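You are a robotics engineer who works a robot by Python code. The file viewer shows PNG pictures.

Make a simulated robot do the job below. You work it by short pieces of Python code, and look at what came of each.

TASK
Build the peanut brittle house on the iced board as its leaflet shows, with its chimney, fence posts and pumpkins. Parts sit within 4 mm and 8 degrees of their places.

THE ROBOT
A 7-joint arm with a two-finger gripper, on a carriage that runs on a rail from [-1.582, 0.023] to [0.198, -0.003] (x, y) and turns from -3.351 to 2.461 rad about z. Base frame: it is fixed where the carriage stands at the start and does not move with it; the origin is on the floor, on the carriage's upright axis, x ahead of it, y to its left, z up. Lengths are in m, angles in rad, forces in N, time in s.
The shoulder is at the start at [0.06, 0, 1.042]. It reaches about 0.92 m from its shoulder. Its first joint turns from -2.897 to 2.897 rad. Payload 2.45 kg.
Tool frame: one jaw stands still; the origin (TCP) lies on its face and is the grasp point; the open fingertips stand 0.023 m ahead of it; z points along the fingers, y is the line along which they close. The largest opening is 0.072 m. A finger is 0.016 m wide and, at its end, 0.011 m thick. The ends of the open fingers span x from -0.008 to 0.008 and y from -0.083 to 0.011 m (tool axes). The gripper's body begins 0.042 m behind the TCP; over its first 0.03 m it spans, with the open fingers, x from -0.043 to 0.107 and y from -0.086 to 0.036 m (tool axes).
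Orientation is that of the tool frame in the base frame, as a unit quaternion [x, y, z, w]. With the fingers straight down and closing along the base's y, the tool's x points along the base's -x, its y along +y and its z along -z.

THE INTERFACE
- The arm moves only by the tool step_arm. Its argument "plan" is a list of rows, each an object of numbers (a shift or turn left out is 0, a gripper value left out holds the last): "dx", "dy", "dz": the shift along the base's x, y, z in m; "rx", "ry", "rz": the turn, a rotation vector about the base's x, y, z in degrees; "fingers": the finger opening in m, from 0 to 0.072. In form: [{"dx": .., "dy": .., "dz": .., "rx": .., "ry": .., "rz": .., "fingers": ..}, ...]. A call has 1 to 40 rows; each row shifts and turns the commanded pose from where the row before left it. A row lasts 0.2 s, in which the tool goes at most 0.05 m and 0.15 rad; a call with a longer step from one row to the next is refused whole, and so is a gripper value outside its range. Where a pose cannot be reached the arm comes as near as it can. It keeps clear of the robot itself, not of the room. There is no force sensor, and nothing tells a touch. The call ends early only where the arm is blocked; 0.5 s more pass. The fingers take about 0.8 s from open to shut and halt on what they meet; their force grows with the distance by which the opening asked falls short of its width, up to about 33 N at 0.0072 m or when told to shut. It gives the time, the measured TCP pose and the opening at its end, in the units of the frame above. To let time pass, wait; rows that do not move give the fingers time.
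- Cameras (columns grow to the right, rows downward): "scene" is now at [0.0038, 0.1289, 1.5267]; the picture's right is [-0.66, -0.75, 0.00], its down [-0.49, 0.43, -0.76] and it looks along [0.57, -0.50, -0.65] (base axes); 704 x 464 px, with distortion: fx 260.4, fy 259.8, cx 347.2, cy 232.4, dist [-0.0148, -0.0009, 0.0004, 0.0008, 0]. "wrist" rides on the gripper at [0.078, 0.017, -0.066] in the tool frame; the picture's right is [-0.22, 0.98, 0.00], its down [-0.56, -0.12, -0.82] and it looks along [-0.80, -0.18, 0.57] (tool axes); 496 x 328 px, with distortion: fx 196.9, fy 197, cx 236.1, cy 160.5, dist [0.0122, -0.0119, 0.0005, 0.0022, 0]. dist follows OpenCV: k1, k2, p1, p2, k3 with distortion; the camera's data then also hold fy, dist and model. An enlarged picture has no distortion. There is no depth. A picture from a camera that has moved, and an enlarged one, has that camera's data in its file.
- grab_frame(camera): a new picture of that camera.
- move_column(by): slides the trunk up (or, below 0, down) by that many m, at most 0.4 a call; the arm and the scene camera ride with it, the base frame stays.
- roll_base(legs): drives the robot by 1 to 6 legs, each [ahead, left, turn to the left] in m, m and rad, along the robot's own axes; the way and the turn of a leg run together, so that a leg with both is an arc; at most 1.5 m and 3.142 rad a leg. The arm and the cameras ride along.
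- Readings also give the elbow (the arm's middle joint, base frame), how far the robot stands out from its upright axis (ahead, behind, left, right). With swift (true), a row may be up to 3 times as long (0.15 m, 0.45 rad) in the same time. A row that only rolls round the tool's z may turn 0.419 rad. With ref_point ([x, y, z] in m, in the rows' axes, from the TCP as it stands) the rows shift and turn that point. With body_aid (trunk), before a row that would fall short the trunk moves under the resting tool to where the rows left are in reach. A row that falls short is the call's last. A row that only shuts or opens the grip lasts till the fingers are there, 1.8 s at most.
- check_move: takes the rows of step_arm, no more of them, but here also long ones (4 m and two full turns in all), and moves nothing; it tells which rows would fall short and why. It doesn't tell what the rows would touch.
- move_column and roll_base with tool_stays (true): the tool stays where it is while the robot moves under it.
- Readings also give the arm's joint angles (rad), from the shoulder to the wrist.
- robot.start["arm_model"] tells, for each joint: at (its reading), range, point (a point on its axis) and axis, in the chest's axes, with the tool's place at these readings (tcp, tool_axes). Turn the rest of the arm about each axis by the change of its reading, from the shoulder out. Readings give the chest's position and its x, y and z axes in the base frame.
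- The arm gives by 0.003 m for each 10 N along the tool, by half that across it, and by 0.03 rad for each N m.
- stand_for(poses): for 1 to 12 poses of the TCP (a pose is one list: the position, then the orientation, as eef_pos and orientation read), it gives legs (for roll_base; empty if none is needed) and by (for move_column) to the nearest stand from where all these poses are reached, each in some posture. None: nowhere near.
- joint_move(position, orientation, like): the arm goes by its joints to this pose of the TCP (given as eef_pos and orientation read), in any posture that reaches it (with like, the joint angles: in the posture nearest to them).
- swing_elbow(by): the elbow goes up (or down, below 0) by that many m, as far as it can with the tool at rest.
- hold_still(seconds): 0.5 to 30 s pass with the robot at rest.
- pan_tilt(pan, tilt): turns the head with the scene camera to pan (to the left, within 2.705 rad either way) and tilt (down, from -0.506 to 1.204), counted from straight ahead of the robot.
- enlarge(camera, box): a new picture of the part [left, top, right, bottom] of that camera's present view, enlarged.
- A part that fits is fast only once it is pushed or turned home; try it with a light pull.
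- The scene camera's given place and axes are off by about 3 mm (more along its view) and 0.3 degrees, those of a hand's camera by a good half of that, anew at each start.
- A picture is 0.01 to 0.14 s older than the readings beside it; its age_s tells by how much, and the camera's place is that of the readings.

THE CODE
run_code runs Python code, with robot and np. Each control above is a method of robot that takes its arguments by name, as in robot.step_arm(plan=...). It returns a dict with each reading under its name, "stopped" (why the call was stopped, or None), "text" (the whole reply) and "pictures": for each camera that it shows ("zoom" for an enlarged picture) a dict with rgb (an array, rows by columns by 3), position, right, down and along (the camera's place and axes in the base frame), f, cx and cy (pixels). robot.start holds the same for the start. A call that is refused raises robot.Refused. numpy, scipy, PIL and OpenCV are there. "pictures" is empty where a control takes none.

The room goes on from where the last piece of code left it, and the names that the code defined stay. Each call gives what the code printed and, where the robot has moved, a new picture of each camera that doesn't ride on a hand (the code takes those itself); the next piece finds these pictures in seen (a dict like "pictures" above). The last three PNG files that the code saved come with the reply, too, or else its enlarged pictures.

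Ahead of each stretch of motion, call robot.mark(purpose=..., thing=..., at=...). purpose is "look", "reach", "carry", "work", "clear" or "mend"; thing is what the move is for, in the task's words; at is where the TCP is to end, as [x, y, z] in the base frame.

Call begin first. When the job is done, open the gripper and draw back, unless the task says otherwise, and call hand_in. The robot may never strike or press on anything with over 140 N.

Request:
begin()

```text
The code runs in /workdir/runs/start0.
t: 0.0
eef_pos: [0.3169, -0.2771, 1.2056]
orientation: [0.0, 1.0, 0.0, 0.001]
finger_gap: 0.0718
joint angles: [0.672, 0.049, -0.161, 1.817, -0.435, 1.517, -1.278]
elbow: [0.103, -0.0431, 1.4452]
trunk travel left (down, up): [-0.525, 0.065]
robot x, y, heading: [-0.0002, -0.0022, -0.002]
stands out: [0.409, 1.794, 0.219, 0.365]
chest position: [-0.001, 0.0009, 1.0416]
chest axes: [[1.0, 0.0, 0.0], [0.0, 1.0, 0.0], [0.0, 0.0, 1.0]]
head pan, tilt: [-0.717, 0.707]
at 0 s; pictures: scene
```

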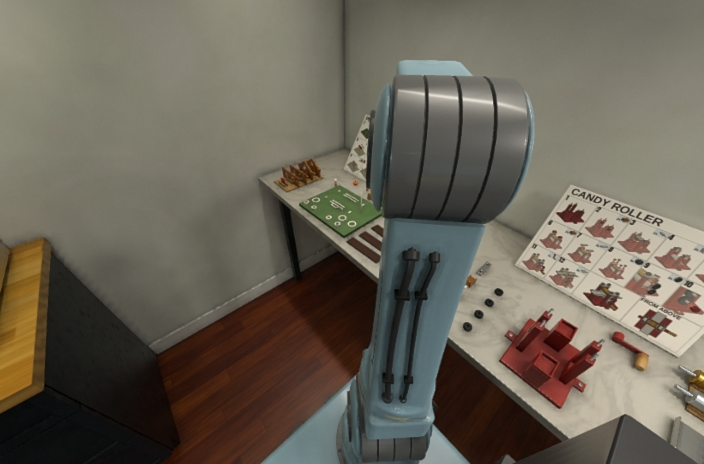

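```python
import json
print({k:v for k,v in robot.start.items() if k not in ('pictures',)})
from PIL import Image
w=robot.grab_frame(camera='wrist')
print(w['text'])
p=w['pictures']['wrist']
print({k:v for k,v in p.items() if k!='rgb'})
Image.fromarray(p['rgb']).resize((992,656),Image.LANCZOS).save('w.png')
z=robot.enlarge(camera='scene',box=[255,110,415,270])
print(z['text'])
Image.fromarray(z['pictures']['zoom']['rgb']).save('z.png')
print({k:v for k,v in z['pictures']['zoom'].items() if k!='rgb'}, z['pictures']['zoom']['rgb'].shape)
```

```text
{'stopped': None, 'text': 't: 0.0\neef_pos: [0.3169, -0.2771, 1.2056]\norientation: [0.0, 1.0, 0.0, 0.001]\nfinger_gap: 0.0718\njoint angles: [0.672, 0.049, -0.161, 1.817, -0.435, 1.517, -1.278]\nelbow: [0.103, -0.0431, 1.4452]\ntrunk travel left (down, up): [-0.525, 0.065]\nrobot x, y, heading: [-0.0002, -0.0022, -0.002]\nstands out: [0.409, 1.794, 0.219, 0.365]\nchest position: [-0.001, 0.0009, 1.0416]\nchest axes: [[1.0, 0.0, 0.0], [0.0, 1.0, 0.0], [0.0, 0.0, 1.0]]\nhead pan, tilt: [-0.717, 0.707]', 't': 0.0, 'eef_pos': [0.3169, -0.2771, 1.2056], 'orientation': [0.0, 1.0, 0.0, 0.001], 'finger_gap': 0.0718, 'joint angles': [0.672, 0.049, -0.161, 1.817, -0.435, 1.517, -1.278], 'elbow': [0.103, -0.0431, 1.4452], 'trunk travel left (down, up)': [-0.525, 0.065], 'robot x, y, heading': [-0.0002, -0.0022, -0.002], 'stands out': [0.409, 1.794, 0.219, 0.365], 'chest position': [-0.001, 0.0009, 1.0416], 'chest axes': [[1.0, 0.0, 0.0], [0.0, 1.0, 0.0], [0.0, 0.0, 1.0]], 'head pan, tilt': [-0.717, 0.707], 'arm_model': {'at': [0.67195, 0.04957, -0.16109, 1.81671, -0.43424, 1.51687, -1.27776], 'range': [[-2.86234, 2.86234], [-1.46608, 2.05949], [-2.56563, 2.56563], [0.03491, 2.56563], [-2.86234, 2.86234], [-2.86234, 2.86234], [-3.00197,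 3.00197]], 'point': [[0.06, 0.0, -0.1684], [0.06, 0.0, 0.0], [0.0647, -0.0037, 0.1216], [0.1015, -0.0408, 0.4035], [0.1757, -0.1224, 0.41], [0.3172, -0.2788, 0.3459], [0.3172, -0.2788, 0.2759]], 'axis': [[0.0, 0.0, -1.0], [0.6225, 0.7826, 0.0], [0.0388, -0.0308, 0.9988], [0.7399, 0.6727, -0.008], [0.642, -0.7095, -0.2907], [0.829, 0.2501, -0.5002], [0.0, 0.0, -1.0]], 'slides': [False, False, False, False, False, False, False], 'tcp': [0.3172, -0.2788, 0.1643], 'tool_axes': [[-1.0, 0.0, 0.0], [0.0, 1.0, 0.0], [0.0, 0.0, -1.0]]}}
taken
{'position': array([ 0.2397, -0.2622,  1.2729]), 'right': array([ 2.184e-01,  9.758e-01, -6.000e-04]), 'down': array([ 0.5601, -0.1248,  0.819 ]), 'along': array([ 0.7991, -0.1791, -0.5738]), 'f': 196.9, 'cx': 236.1, 'cy': 160.5, 'fy': 197.0, 'dist': array([ 0.0122, -0.0119,  0.0005,  0.0022,  0.    ]), 'model': 'radial', 'age_s': 0.018}
2.86 times; it has an f, cx and cy of its own
{'position': array([0.0038, 0.1289, 1.5267]), 'right': array([-0.657 , -0.7539,  0.    ]), 'down': array([-0.4895,  0.4266, -0.7606]), 'along': array([ 0.5734, -0.4997, -0.6492]), 'f': 744.2, 'cx': 387.3, 'cy': 352.7, 'age_s': 0.032} (461, 704, 3)
at 0 s; pictures: w.png, z.png
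```

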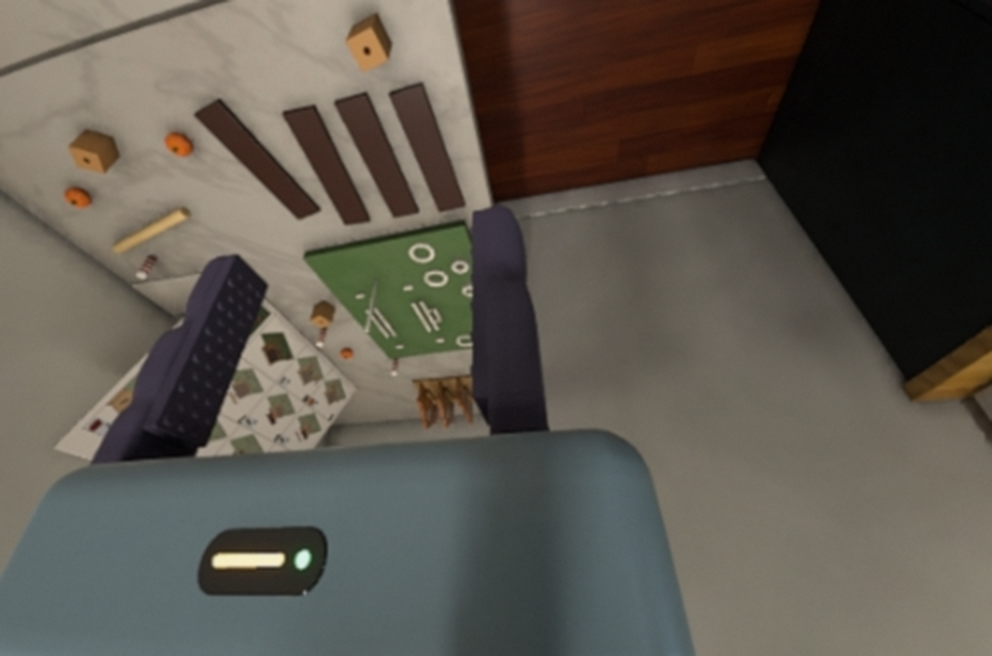

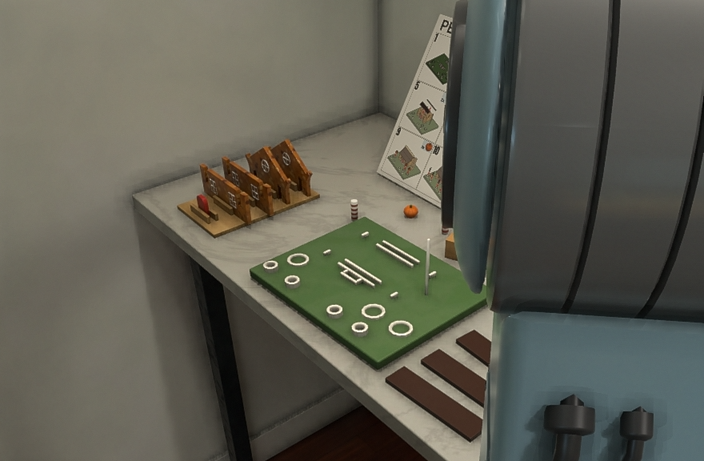

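```python
def zoom(cam,box,name=None):
    z=robot.enlarge(camera=cam,box=box)
    p=z['pictures']['zoom']
    if name: Image.fromarray(p['rgb']).save(name)
    return p
a=zoom('wrist',[20,120,190,235],'a.png')
b=zoom('wrist',[10,0,260,190],'b.png')
c=zoom('scene',[270,150,350,203],'c.png')
print(a['rgb'].shape,b['rgb'].shape,c['rgb'].shape)
```

```text
(324, 496, 3) (324, 496, 3) (461, 704, 3)
at 0 s; pictures: a.png, b.png, c.png
```

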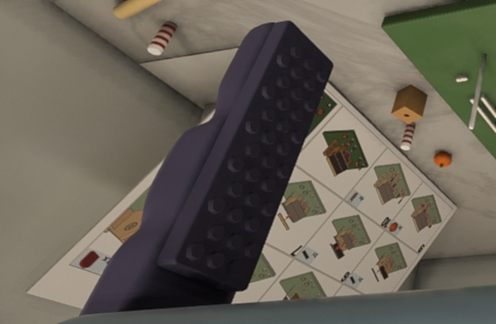

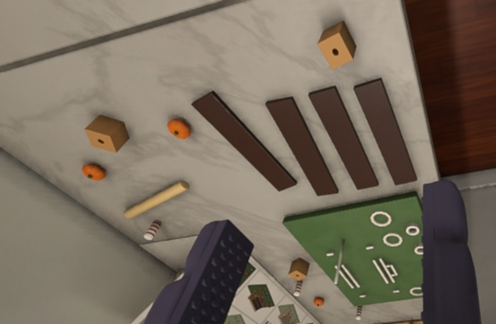

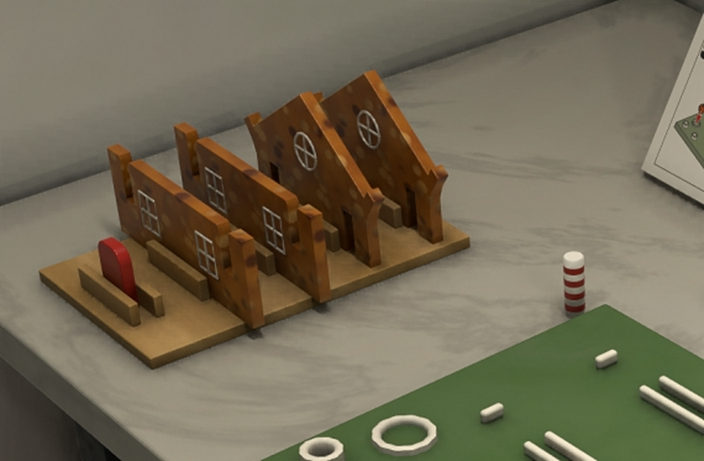

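```python
import cv2
from scipy.spatial.transform import Rotation as R
def camR(p): return np.array([p['right'],p['down'],p['along']],float)
def ray(p,uv):
    u,v=uv
    fy=p.get('fy',p['f'])
    if p.get('dist') is not None:
        K=np.array([[p['f'],0,p['cx']],[0,fy,p['cy']],[0,0,1]])
        xy=cv2.undistortPoints(np.array([[[u,v]]],float),K,np.array(p['dist'],float))[0,0]
    else:
        xy=np.array([(u-p['cx'])/p['f'],(v-p['cy'])/fy])
    d=camR(p).T@np.array([xy[0],xy[1],1.0])
    return np.array(p['position'],float),d/np.linalg.norm(d)
def onz(p,uv,z):
    o,d=ray(p,uv); return o+d*(z-o[2])/d[2]
def tri(*obs):
    A=np.zeros((3,3));b=np.zeros(3);rs=[]
    for p,uv in obs:
        o,d=ray(p,uv);M=np.eye(3)-np.outer(d,d);A+=M;b+=M@o;rs.append((o,M))
    X=np.linalg.solve(A,b)
    return X,[round(float(np.linalg.norm(M@(X-o)))*1000,1) for o,M in rs]
def proj(p,X):
    X=np.atleast_2d(np.array(X,float))
    c=(X-np.array(p['position']))@camR(p).T
    fy=p.get('fy',p['f'])
    if p.get('dist') is not None:
        K=np.array([[p['f'],0,p['cx']],[0,fy,p['cy']],[0,0,1]])
        uv=cv2.projectPoints(c,np.zeros(3),np.zeros(3),K,np.array(p['dist'],float))[0][:,0]
    else:
        uv=np.c_[c[:,0]/c[:,2]*p['f']+p['cx'],c[:,1]/c[:,2]*fy+p['cy']]
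    return uv
np.set_printoptions(precision=4,suppress=True,linewidth=150)
z0=z['pictures']['zoom']; w0=p
print(tri((z0,(378,361)),(w0,(465/2,223/2))))
print(tri((z0,(400,328)),(w0,(421/2,253/2))))
print(tri((z0,(386,380)),(w0,(464/2,205/2))))
print(tri((z0,(411,211)),(w0,(347/2,353/2))))
for n,uv in dict(tabcorner=(133,195),tabback=(380,113),bl=(251,270),bb=(366,217),rack=(216,235),rack2=(178,208),rack3=(319,196),leaf=(377,172)).items():
    print(n,onz(z0,uv,0.8))
```

```text
(array([ 0.5665, -0.345 ,  0.8849]), [0.4, 0.4])
(array([ 0.6052, -0.4172,  0.8816]), [2.4, 2.4])
(array([ 0.551 , -0.3435,  0.8655]), [2.8, 2.8])
(array([ 0.8204, -0.6363,  0.8909]), [1.9, 1.9])
tabcorner [ 1.3464 -0.3662  0.8   ]
tabback [ 1.3297 -1.0032  0.8   ]
bl [ 0.9666 -0.3975  0.8   ]
bb [ 0.9738 -0.6624  0.8   ]
rack [ 1.1058 -0.4119  0.8   ]
rack2 [ 1.2408 -0.4083  0.8   ]
rack3 [ 1.0986 -0.6443  0.8   ]
leaf [ 1.101  -0.7986  0.8   ]
at 0 s; pictures: none, as the robot has not moved
```

```python
for n,uv in dict(tabcorner=(133,195),tabback=(380,113),rack=(216,235),rack2=(178,208),rack3=(319,196),leaf=(377,172),post=(354,220),pump=(411,216)).items():
    print(n,onz(z0,uv,0.865))
for n,uv in dict(bl=(251,270),bb=(366,217),bf=(378,361)).items():
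    print(n,onz(z0,uv,0.88))
for n,uv in dict(chim=(370,42),chim2=(95,150),pump=(178,144),pump2=(77,197),stick1=(187,214),stick2=(115,250),post=(150,260),p4a=(208,108),p4b=(308,212),p1a=(408,88),p1b=(452,207),edge=(455,0),edge2=(490,200),leafc=(135,285),leafd=(355,390),seam=(0,72),seam2=(215,0)).items():
    print(n,onz(w0,(uv[0]/2,uv[1]/2),0.868))
print(robot.start['pictures'].keys())
```

```text
tabcorner [ 1.2263 -0.3219  0.865 ]
tabback [ 1.2111 -0.9019  0.865 ]
rack [ 1.0072 -0.3636  0.865 ]
rack2 [ 1.1302 -0.3603  0.865 ]
rack3 [ 1.0007 -0.5751  0.865 ]
leaf [ 1.0029 -0.7156  0.865 ]
post [ 0.8929 -0.5695  0.865 ]
pump [ 0.8381 -0.653   0.865 ]
bl [ 0.8606 -0.3395  0.88  ]
bb [ 0.8671 -0.5753  0.88  ]
bf [ 0.5703 -0.3485  0.88  ]
chim [ 0.3612 -0.3833  0.868 ]
chim2 [ 0.3889 -0.7262  0.868 ]
pump [ 0.4044 -0.6295  0.868 ]
pump2 [ 0.4343 -0.8101  0.868 ]
stick1 [ 0.488  -0.6963  0.868 ]
stick2 [ 0.5195 -0.849   0.868 ]
post [ 0.5477 -0.8173  0.868 ]
p4a [ 0.3786 -0.5682  0.868 ]
p4b [ 0.5195 -0.5415  0.868 ]
p1a [ 0.4053 -0.3637  0.868 ]
p1b [ 0.5523 -0.3587  0.868 ]
edge [ 0.3486 -0.3019  0.868 ]
edge2 [ 0.5523 -0.3098  0.868 ]
leafc [ 0.5893 -0.8903  0.868 ]
leafd [ 1.0227 -0.7248  0.868 ]
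seam [ 0.2998 -0.7401  0.868 ]
seam2 [ 0.3036 -0.4964  0.868 ]
dict_keys(['scene', 'wrist'])
at 0 s; pictures: none, as the robot has not moved
```

```python
def quat(zdir,ydir):
    z=np.array(zdir,float);z/=np.linalg.norm(z);y=np.array(ydir,float);y=y-z*(y@z);y/=np.linalg.norm(y);x=np.cross(y,z)
    return R.from_matrix(np.c_[x,y,z]).as_quat()
def sf(poses):
    try:
        r=robot.stand_for(poses=[list(map(float,p)) for p in poses]); return r['text']
    except robot.Refused as e: return 'REF '+str(e)
for pos in [(0.72,-0.46,0.95),(0.85,-0.5,0.93),(1.03,-0.42,0.92),(1.03,-0.55,0.92),(0.55,-0.82,0.9)]:
    for zd in [(0,0,-1),(1,0,-1),(1,-0.4,-0.4)]:
        print(pos,zd,sf([list(pos)+list(quat(zd,(0,1,0)))]).replace('\n',' | '))
```

```text
(0.72, -0.46, 0.95) (0, 0, -1) legs: [[0.1951, -0.0028, 0.0]] | by: 0.0
(0.72, -0.46, 0.95) (1, 0, -1) legs: [[0.1639, -0.0023, 0.0]] | by: 0.0
(0.72, -0.46, 0.95) (1, -0.4, -0.4) legs: [[0.0696, -0.001, 0.0]] | by: 0.0
(0.85, -0.5, 0.93) (0, 0, -1) legs: None | by: None
(0.85, -0.5, 0.93) (1, 0, -1) legs: [[0.1951, -0.0028, 0.0]] | by: 0.0
(0.85, -0.5, 0.93) (1, -0.4, -0.4) legs: [[0.1951, -0.0028, 0.0]] | by: 0.0
(1.03, -0.42, 0.92) (0, 0, -1) legs: None | by: None
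(1.03, -0.42, 0.92) (1, 0, -1) legs: None | by: None
(1.03, -0.42, 0.92) (1, -0.4, -0.4) legs: None | by: None
(1.03, -0.55, 0.92) (0, 0, -1) legs: None | by: None
(1.03, -0.55, 0.92) (1, 0, -1) legs: None | by: None
(1.03, -0.55, 0.92) (1, -0.4, -0.4) legs: None | by: None
(0.55, -0.82, 0.9) (0, 0, -1) legs: None | by: None
(0.55, -0.82, 0.9) (1, 0, -1) legs: None | by: None
(0.55, -0.82, 0.9) (1, -0.4, -0.4) legs: None | by: None
at 0 s; pictures: scene
```

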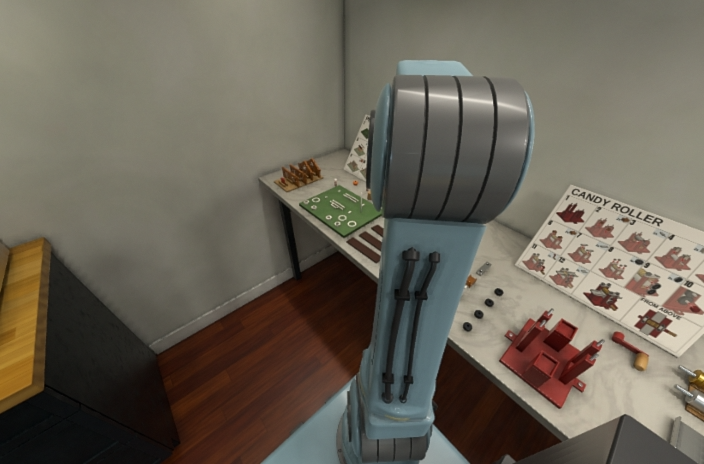

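```python
robot.mark(purpose='look',thing='the bench and the leaflets',at=[0.3169,-0.2771,1.2056])
r=robot.pan_tilt(pan=-2.1,tilt=0.7)
print(r['text'])
```

```text
t: 1.9
eef_pos: [0.3169, -0.2771, 1.2056]
orientation: [0.0, 1.0, 0.0, 0.001]
finger_gap: 0.0718
joint angles: [0.672, 0.049, -0.161, 1.817, -0.435, 1.517, -1.278]
elbow: [0.103, -0.0431, 1.4452]
trunk travel left (down, up): [-0.525, 0.065]
robot x, y, heading: [-0.0002, -0.0022, -0.002]
stands out: [0.409, 1.794, 0.219, 0.365]
chest position: [-0.001, 0.0009, 1.0416]
chest axes: [[1.0, 0.0, 0.0], [0.0, 1.0, 0.0], [0.0, 0.0, 1.0]]
head pan, tilt: [-2.098, 0.7]
at 2 s; pictures: scene
```

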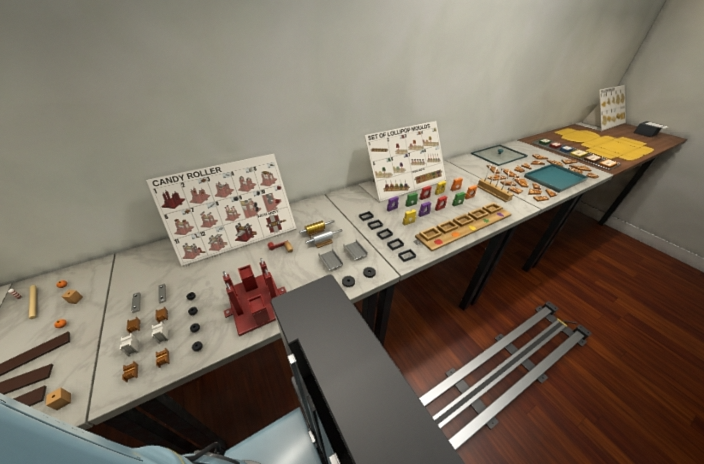

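```python
print(seen['scene']['position'])
s1=seen['scene']
robot.mark(purpose='reach',thing='the house kit at the end of the bench',at=[0.26,-0.42,1.2056])
r=robot.roll_base(legs=[[0.198,-0.001,0.0],[0,0,-0.7]])
print(r['text'])
r=robot.pan_tilt(pan=-0.15,tilt=0.68)
print(r['text'])
```

```text
[-0.1028  0.1112  1.5272]
t: 5.2
eef_pos: [0.2579, -0.4194, 1.2049]
orientation: [0.339, 0.941, 0.0, 0.0]
finger_gap: 0.0718
joint angles: [0.672, 0.049, -0.161, 1.817, -0.433, 1.517, -1.279]
elbow: [0.245, -0.099, 1.4461]
trunk travel left (down, up): [-0.525, 0.065]
robot x, y, heading: [0.1931, -0.001, -0.692]
stands out: [0.377, 1.623, 0.229, 1.341]
chest position: [0.1931, -0.0026, 1.0426]
chest axes: [[0.7696, -0.6386, 0.0], [0.6386, 0.7696, 0.0001], [-0.0001, -0.0001, 1.0]]
head pan, tilt: [-2.098, 0.7]
t: 7.5
eef_pos: [0.258, -0.4193, 1.2049]
orientation: [0.339, 0.941, 0.0, 0.0]
finger_gap: 0.0718
joint angles: [0.672, 0.049, -0.161, 1.817, -0.435, 1.517, -1.278]
elbow: [0.245, -0.099, 1.4461]
trunk travel left (down, up): [-0.525, 0.065]
robot x, y, heading: [0.1931, -0.001, -0.692]
stands out: [0.377, 1.622, 0.229, 1.341]
chest position: [0.1932, -0.0026, 1.0426]
chest axes: [[0.7694, -0.6388, 0.0], [0.6388, 0.7694, 0.0], [0.0, 0.0, 1.0]]
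head pan, tilt: [-0.15, 0.679]
at 8 s; pictures: scene
```

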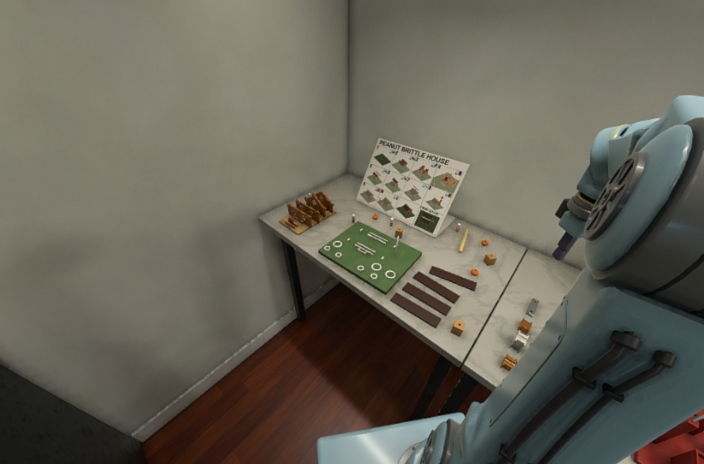

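```python
s2=seen['scene']
print({k:v for k,v in s2.items() if k!='rgb'})
L0=zoom('scene',[340,132,490,240],'a.png')
def zs(box,name,k=2):
    p=zoom('scene',box)
    im=Image.fromarray(p['rgb']); im.resize((int(im.width*k),int(im.height*k)),Image.LANCZOS).save(name); return p
L1=zs([355,140,425,186],'b.png')
L2=zs([405,148,475,200],'c.png')
print(L1['f'],L2['f'])
```

```text
{'position': array([0.3223, 0.1134, 1.529 ]), 'right': array([-0.7465, -0.6654,  0.    ]), 'down': array([-0.4181,  0.4691, -0.7779]), 'along': array([ 0.5176, -0.5807, -0.6283]), 'f': 260.4, 'cx': 347.2, 'cy': 232.4, 'fy': 259.8, 'dist': array([-0.0148, -0.0009,  0.0004,  0.0008,  0.    ]), 'model': 'radial', 'age_s': 0.025}
2586.6 2282.2
at 8 s; pictures: a.png, b.png, c.png
```

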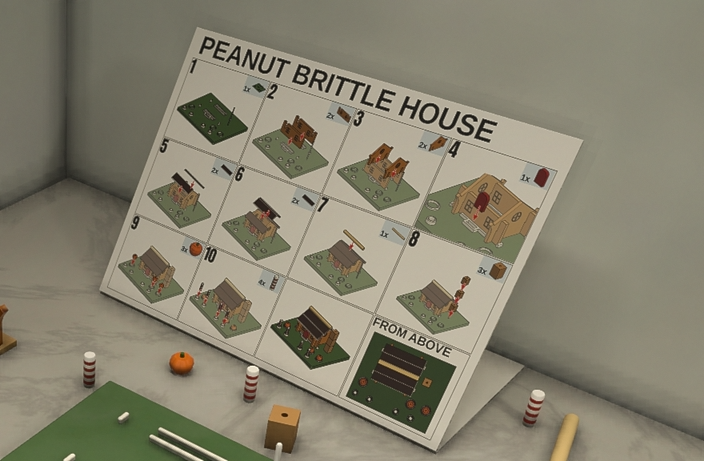

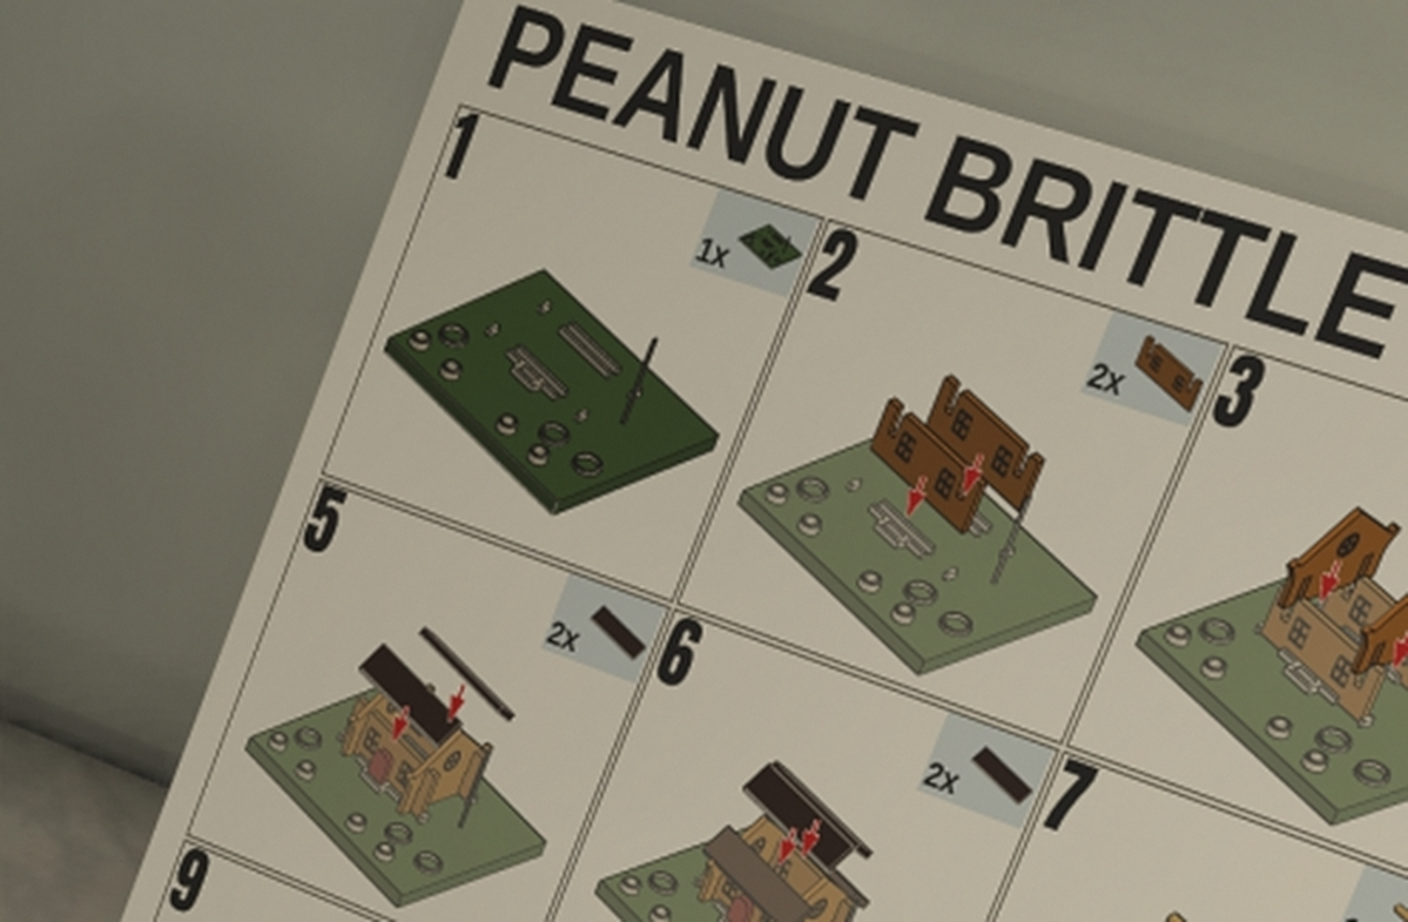

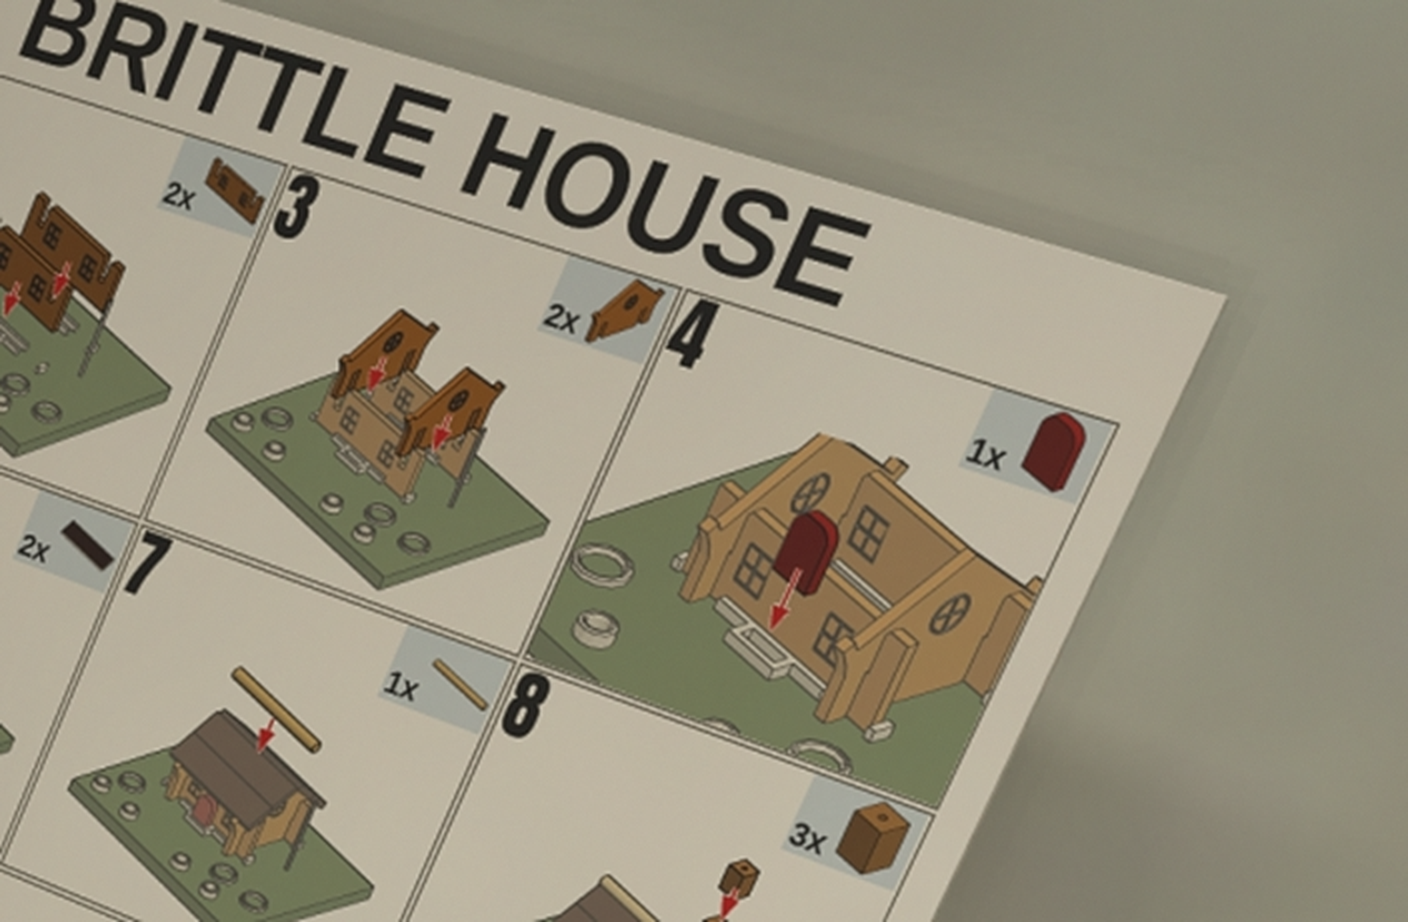

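```python
L3=zs([357,168,417,208],'a.png')
L4=zs([388,178,448,218],'b.png')
L5=zs([390,196,450,238],'c.png')
```

```text
at 8 s; pictures: a.png, b.png, c.png
```

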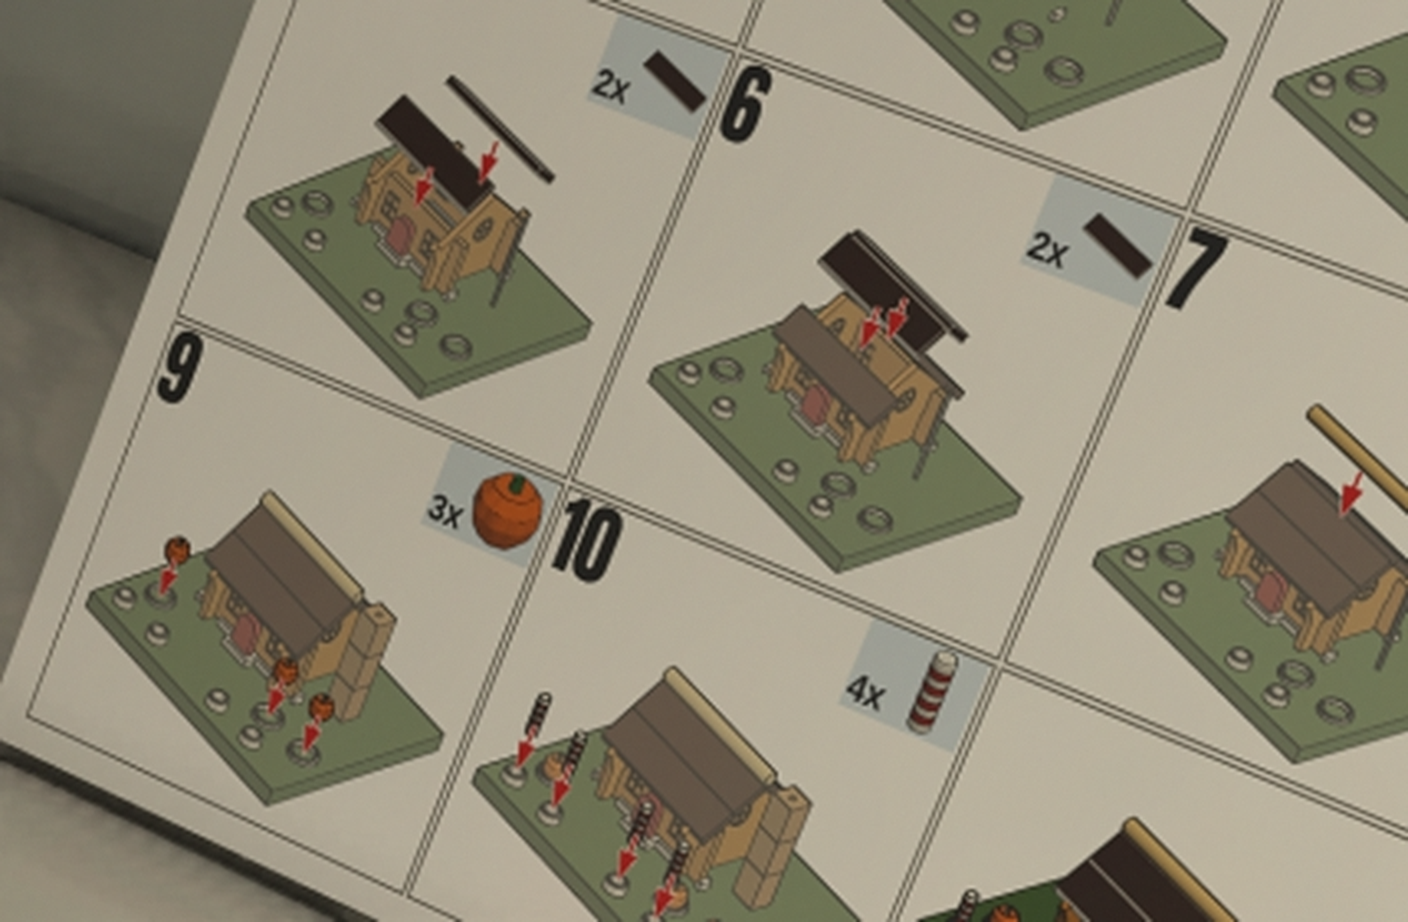

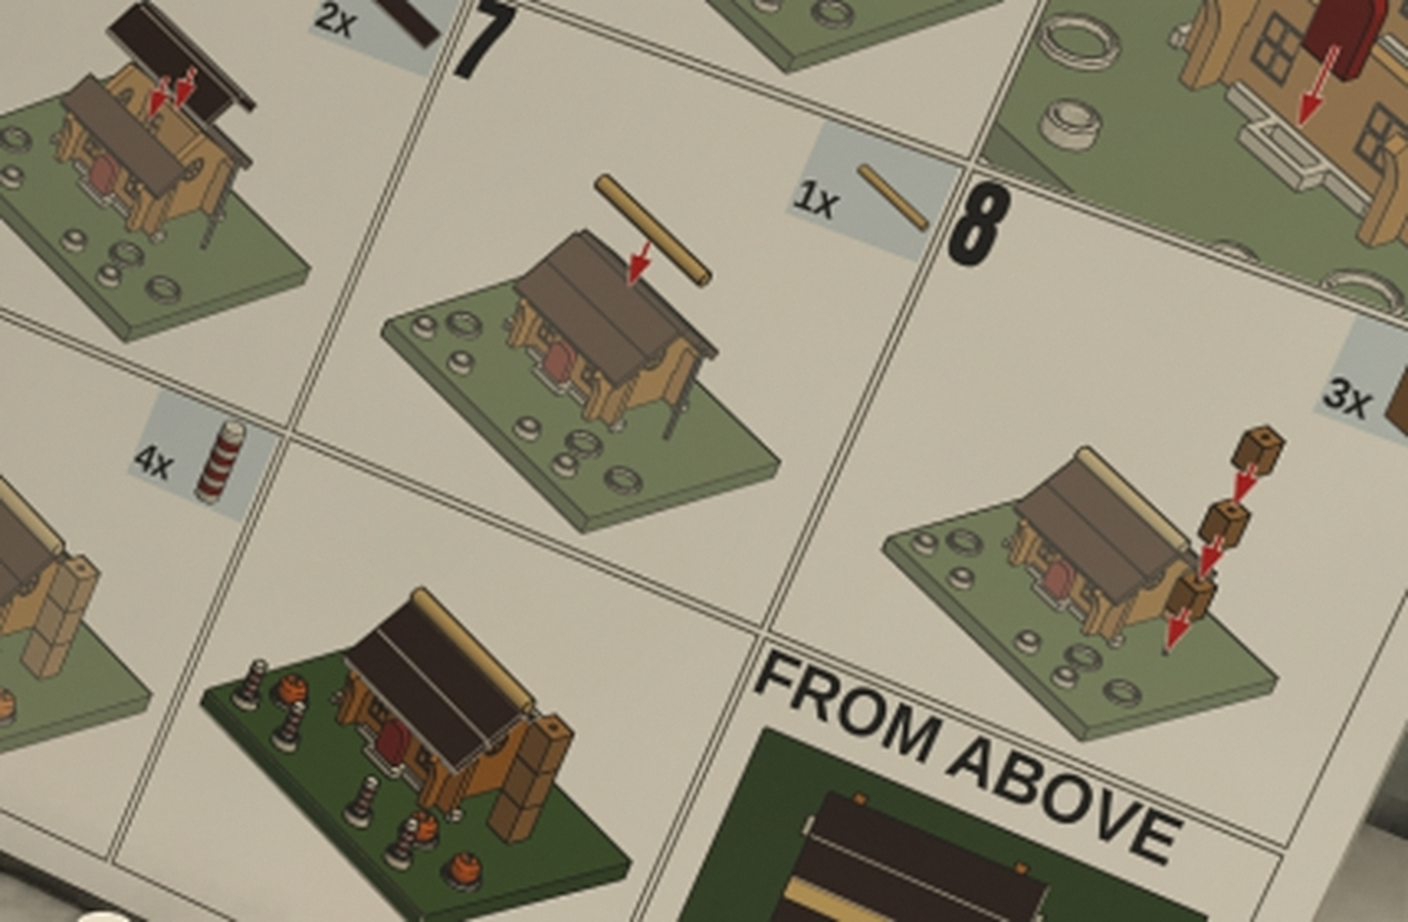

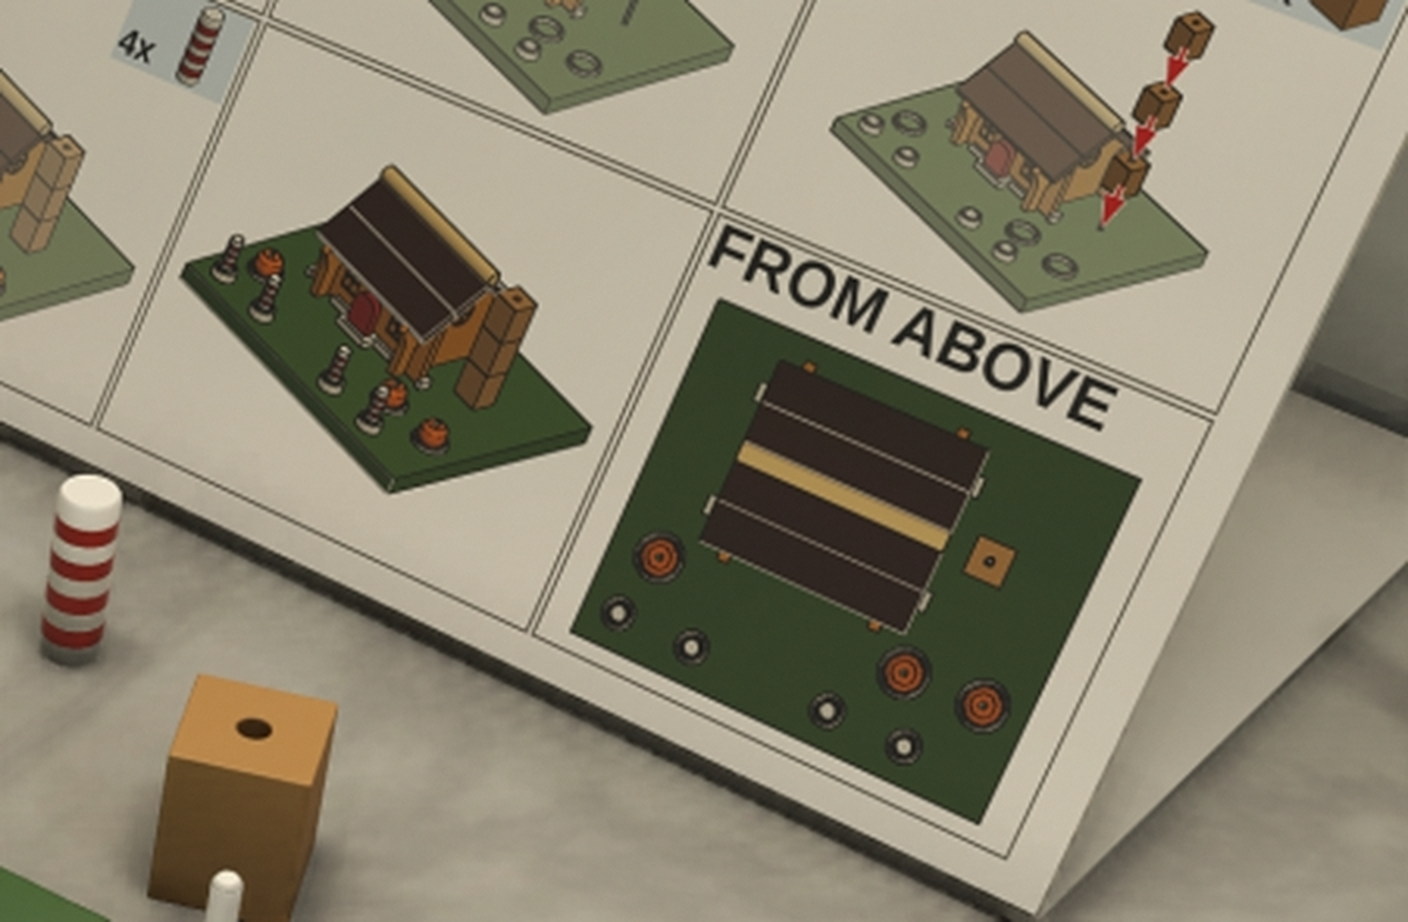

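```python
T0=zs([250,160,530,345],'a.png')
T1=zs([272,186,348,236],'b.png')
T2=zs([315,215,430,295],'c.png')
```

```text
at 8 s; pictures: a.png, b.png, c.png
```

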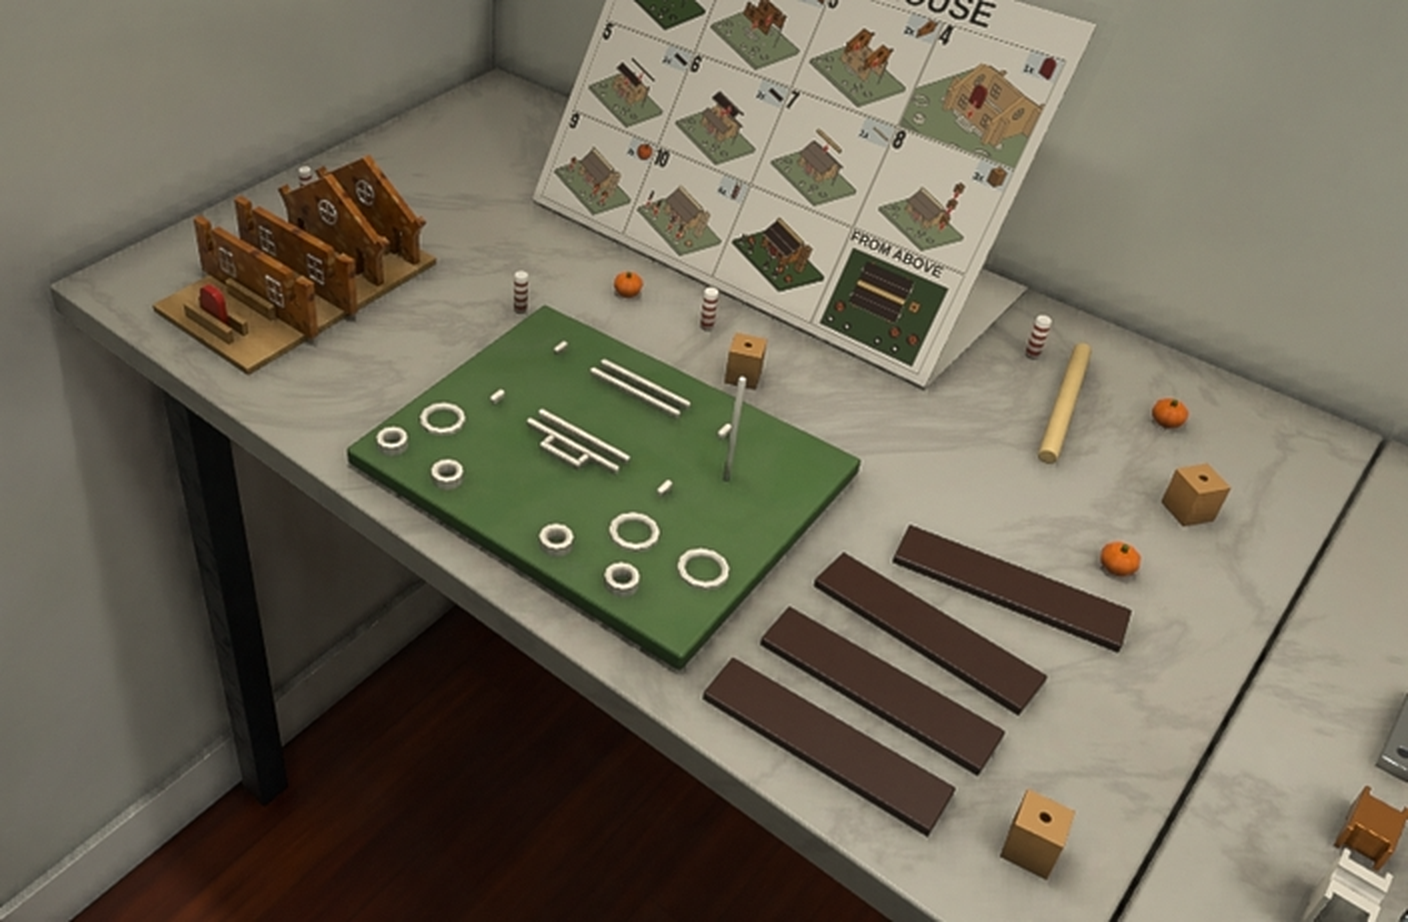

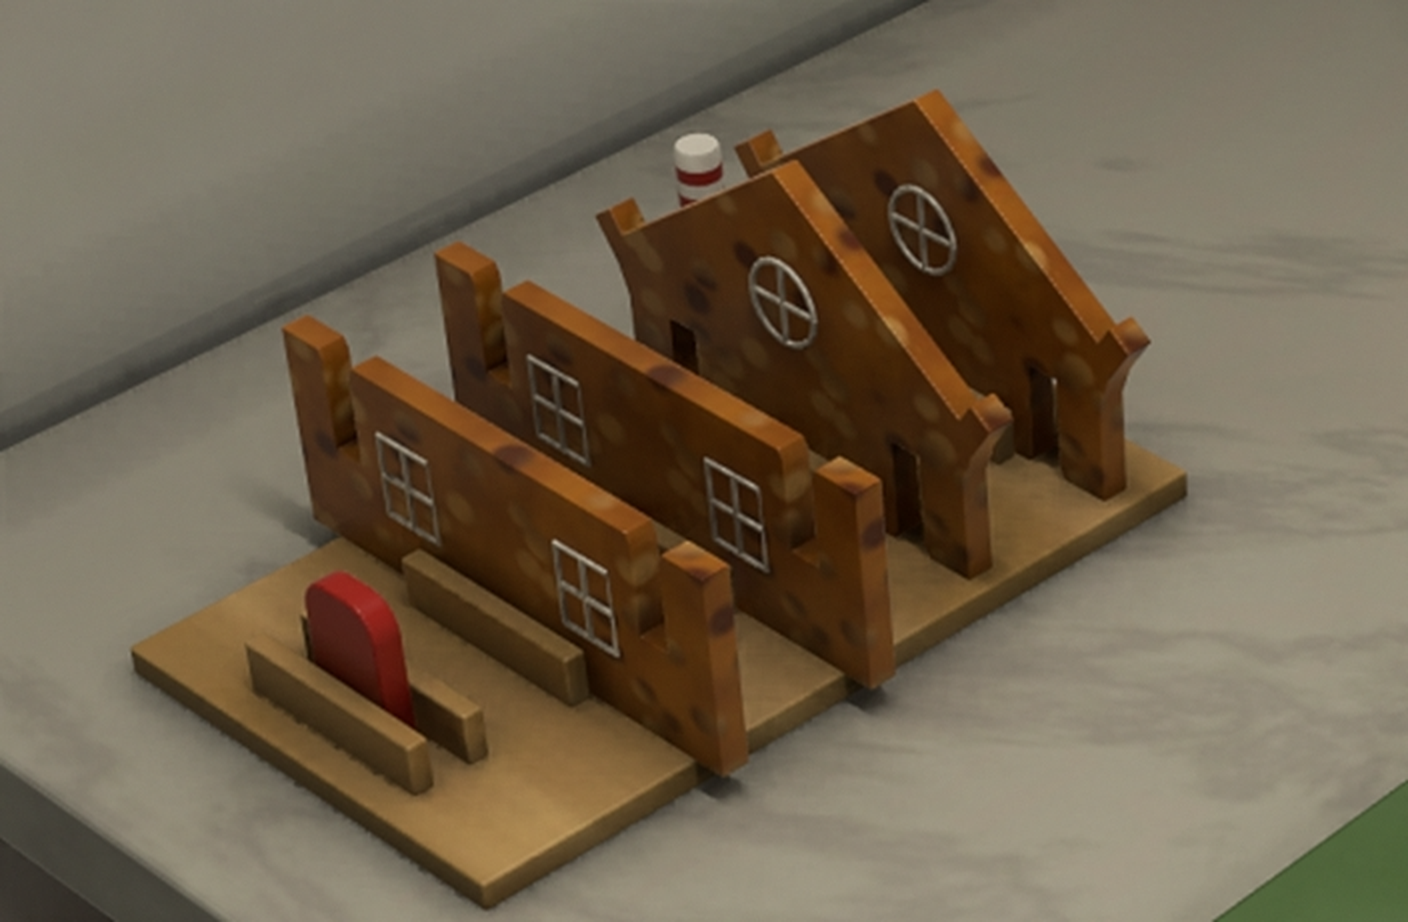

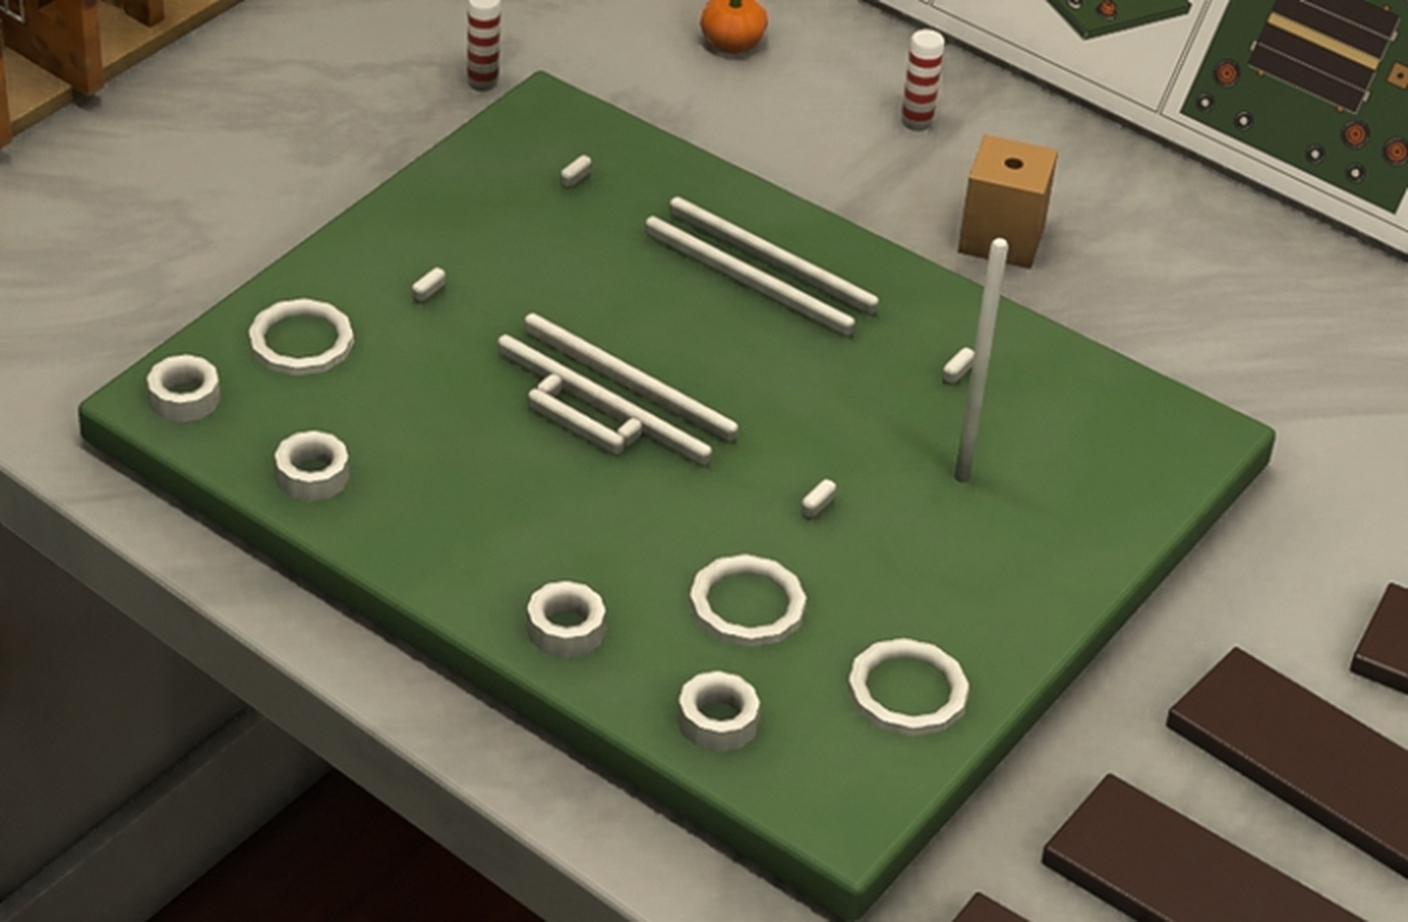

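```python
def h(uv,k=2): return ((uv[0]+0.5)/k-0.5,(uv[1]+0.5)/k-0.5)
print('rack near corner',tri((c,(153,357)),(T1,h((484,888)))))
print('rack left corner',tri((c,(40,270)),(T1,h((132,652)))))
print('rack far corner',tri((c,(469,238)),(T1,h((1186,473)))))
print('gable1 apex',tri((c,(302,94)),(T1,h((775,170)))))
print('gable2 apex',tri((c,(366,72)),(T1,h((916,100)))))
print('board near',tri((z0,(378,361)),(T2,h((860,888)))))
print('board far',tri((c,(605,305)),(T2,h((541,71)))))
print('pin top',tri((z0,(429,238)),(T2,h((1000,241)))))
print('post top',tri((c,(573,257)),(T2,h((484,3)))))
print('post4 top', onz(T1,h((697,145)),0.905))
```

```text
rack near corner (array([ 1.0126, -0.3628,  0.8633]), [1.5, 1.5])
rack left corner (array([ 1.1416, -0.364 ,  0.8633]), [1.1, 1.1])
rack far corner (array([ 1.0101, -0.583 ,  0.861 ]), [0.0, 0.0])
gable1 apex (array([ 1.0787, -0.5187,  0.9492]), [0.5, 0.5])
gable2 apex (array([ 1.0765, -0.5627,  0.9502]), [0.8, 0.8])
board near (array([ 0.5731, -0.3502,  0.8765]), [0.7, 0.7])
board far (array([ 0.8781, -0.5809,  0.8732]), [0.0, 0.0])
pin top (array([ 0.6419, -0.5038,  0.9713]), [1.2, 1.2])
post top (array([ 0.9042, -0.579 ,  0.8931]), [0.6, 0.6])
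post4 top [ 1.1599 -0.5613  0.905 ]
at 8 s; pictures: none, as the robot has not moved
```

```python
AM=robot.start['arm_model']
Q0=np.array(AM['at']);PTS=np.array(AM['point']);AX=np.array(AM['axis']);AX/=np.linalg.norm(AX,axis=1)[:,None];RNG=np.array(AM['range'])
TCP0=np.array(AM['tcp']);RT0=np.array(AM['tool_axes']).T
def fkc(q,allp=False):
    Rm=np.eye(3);t=np.zeros(3);ps=[];axs=[]
    for i in range(7):
        ps.append(Rm@PTS[i]+t);axs.append(Rm@AX[i])
        Ri=R.from_rotvec(AX[i]*(q[i]-Q0[i])).as_matrix()
        t=Rm@(PTS[i]-Ri@PTS[i])+t;Rm=Rm@Ri
    if allp: return Rm@TCP0+t,Rm@RT0,np.array(ps),np.array(axs)
    return Rm@TCP0+t,Rm@RT0
last=r
def chest(rd=None):
    rd=rd or last
    return np.array(rd['chest position']),np.array(rd['chest axes'])
print(chest())
for q4 in [0.035,0.1,0.2,0.3,0.4,0.5,0.6,0.8]:
    q=Q0.copy();q[3]=q4
    P,Rr,ps,ax=fkc(q,True);print(q4,np.linalg.norm(ps[5]-ps[1]))
cp,ca=chest();P,Rr=fkc(np.array(last['joint angles']))
print(cp+ca@P,cp+ca.T@P,last['eef_pos'])
def cur():
    return np.array(last['eef_pos']),R.from_quat(last['orientation'])
def ori(zdir,ydir): return R.from_quat(quat(zdir,ydir))
def longrow(p0,r0,p1,r1):
    rv=(r1*r0.inv()).as_rotvec(degrees=True);d=np.array(p1)-np.array(p0)
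    return dict(dx=float(d[0]),dy=float(d[1]),dz=float(d[2]),rx=float(rv[0]),ry=float(rv[1]),rz=float(rv[2]))
p0,r0=cur()
a_=np.radians(20)
r1=ori((np.cos(a_),0,-np.sin(a_)),(0,1,0))
print(r1.as_matrix())
r1b=ori((np.cos(a_),0,-np.sin(a_)),(0,-1,0))
print(r1b.as_matrix())
for rr in (r1,r1b):
    c_=robot.check_move(plan=[longrow(p0,r0,(0.8,-0.43,1.05),rr),dict(dx=0.15,dz=-0.1),dict(dx=0.03),dict(dx=0.02),dict(dx=0.02),dict(dx=0.02),dict(dx=0.02),dict(dx=0.02)])
    print(c_['text'])
```

```text
(array([ 0.1932, -0.0026,  1.0426]), array([[ 0.7694, -0.6388,  0.    ],
       [ 0.6388,  0.7694,  0.    ],
       [ 0.    ,  0.    ,  1.    ]]))
0.035 0.7311800058296465
0.1 0.732874666392756
0.2 0.7339887093622937
0.3 0.7332907133465607
0.4 0.7307824875346759
0.5 0.7264705352337087
0.6 0.7203660440468955
0.8 0.7028475118884969
[ 0.6152 -0.0146  1.207 ] [ 0.259  -0.4196  1.207 ] [0.258, -0.4193, 1.2049]
[[-0.342   0.      0.9397]
 [ 0.      1.      0.    ]
 [-0.9397  0.     -0.342 ]]
[[ 0.342   0.      0.9397]
 [ 0.     -1.      0.    ]
 [ 0.9397  0.     -0.342 ]]
would fall short: row 6, 7, 8 (row 6: the arm is stretched; short by 0.009 m and 0.0 rad; no clear posture reaches the last pose from here; with body_aid the robot looks for a place from which the rows are in reach)
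would fall short: row 6, 7, 8 (row 6: the arm is stretched; short by 0.009 m and 0.0 rad; no clear posture reaches the last pose from here; with body_aid the robot looks for a place from which the rows are in reach)
at 8 s; pictures: scene
```

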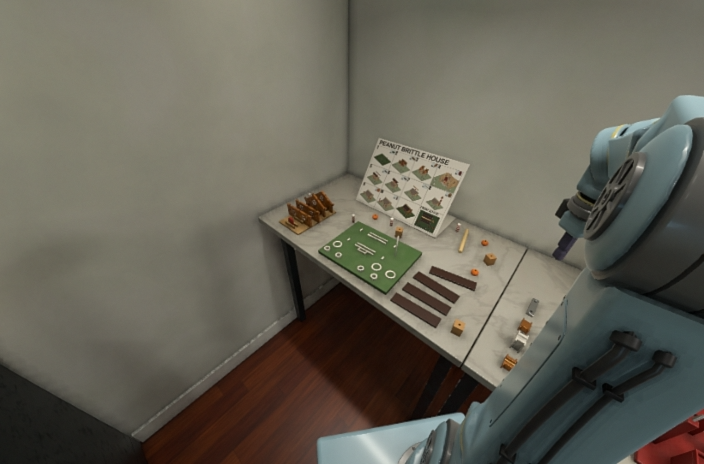

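```python
G0=zs([520,100,680,280],'a.png',1.5)
T3=zs([440,212,510,285],'b.png')
T4=zs([385,260,485,345],'c.png')
w1=robot.grab_frame(camera='wrist')['pictures']['wrist']
```

```text
at 8 s; pictures: a.png, b.png, c.png
```

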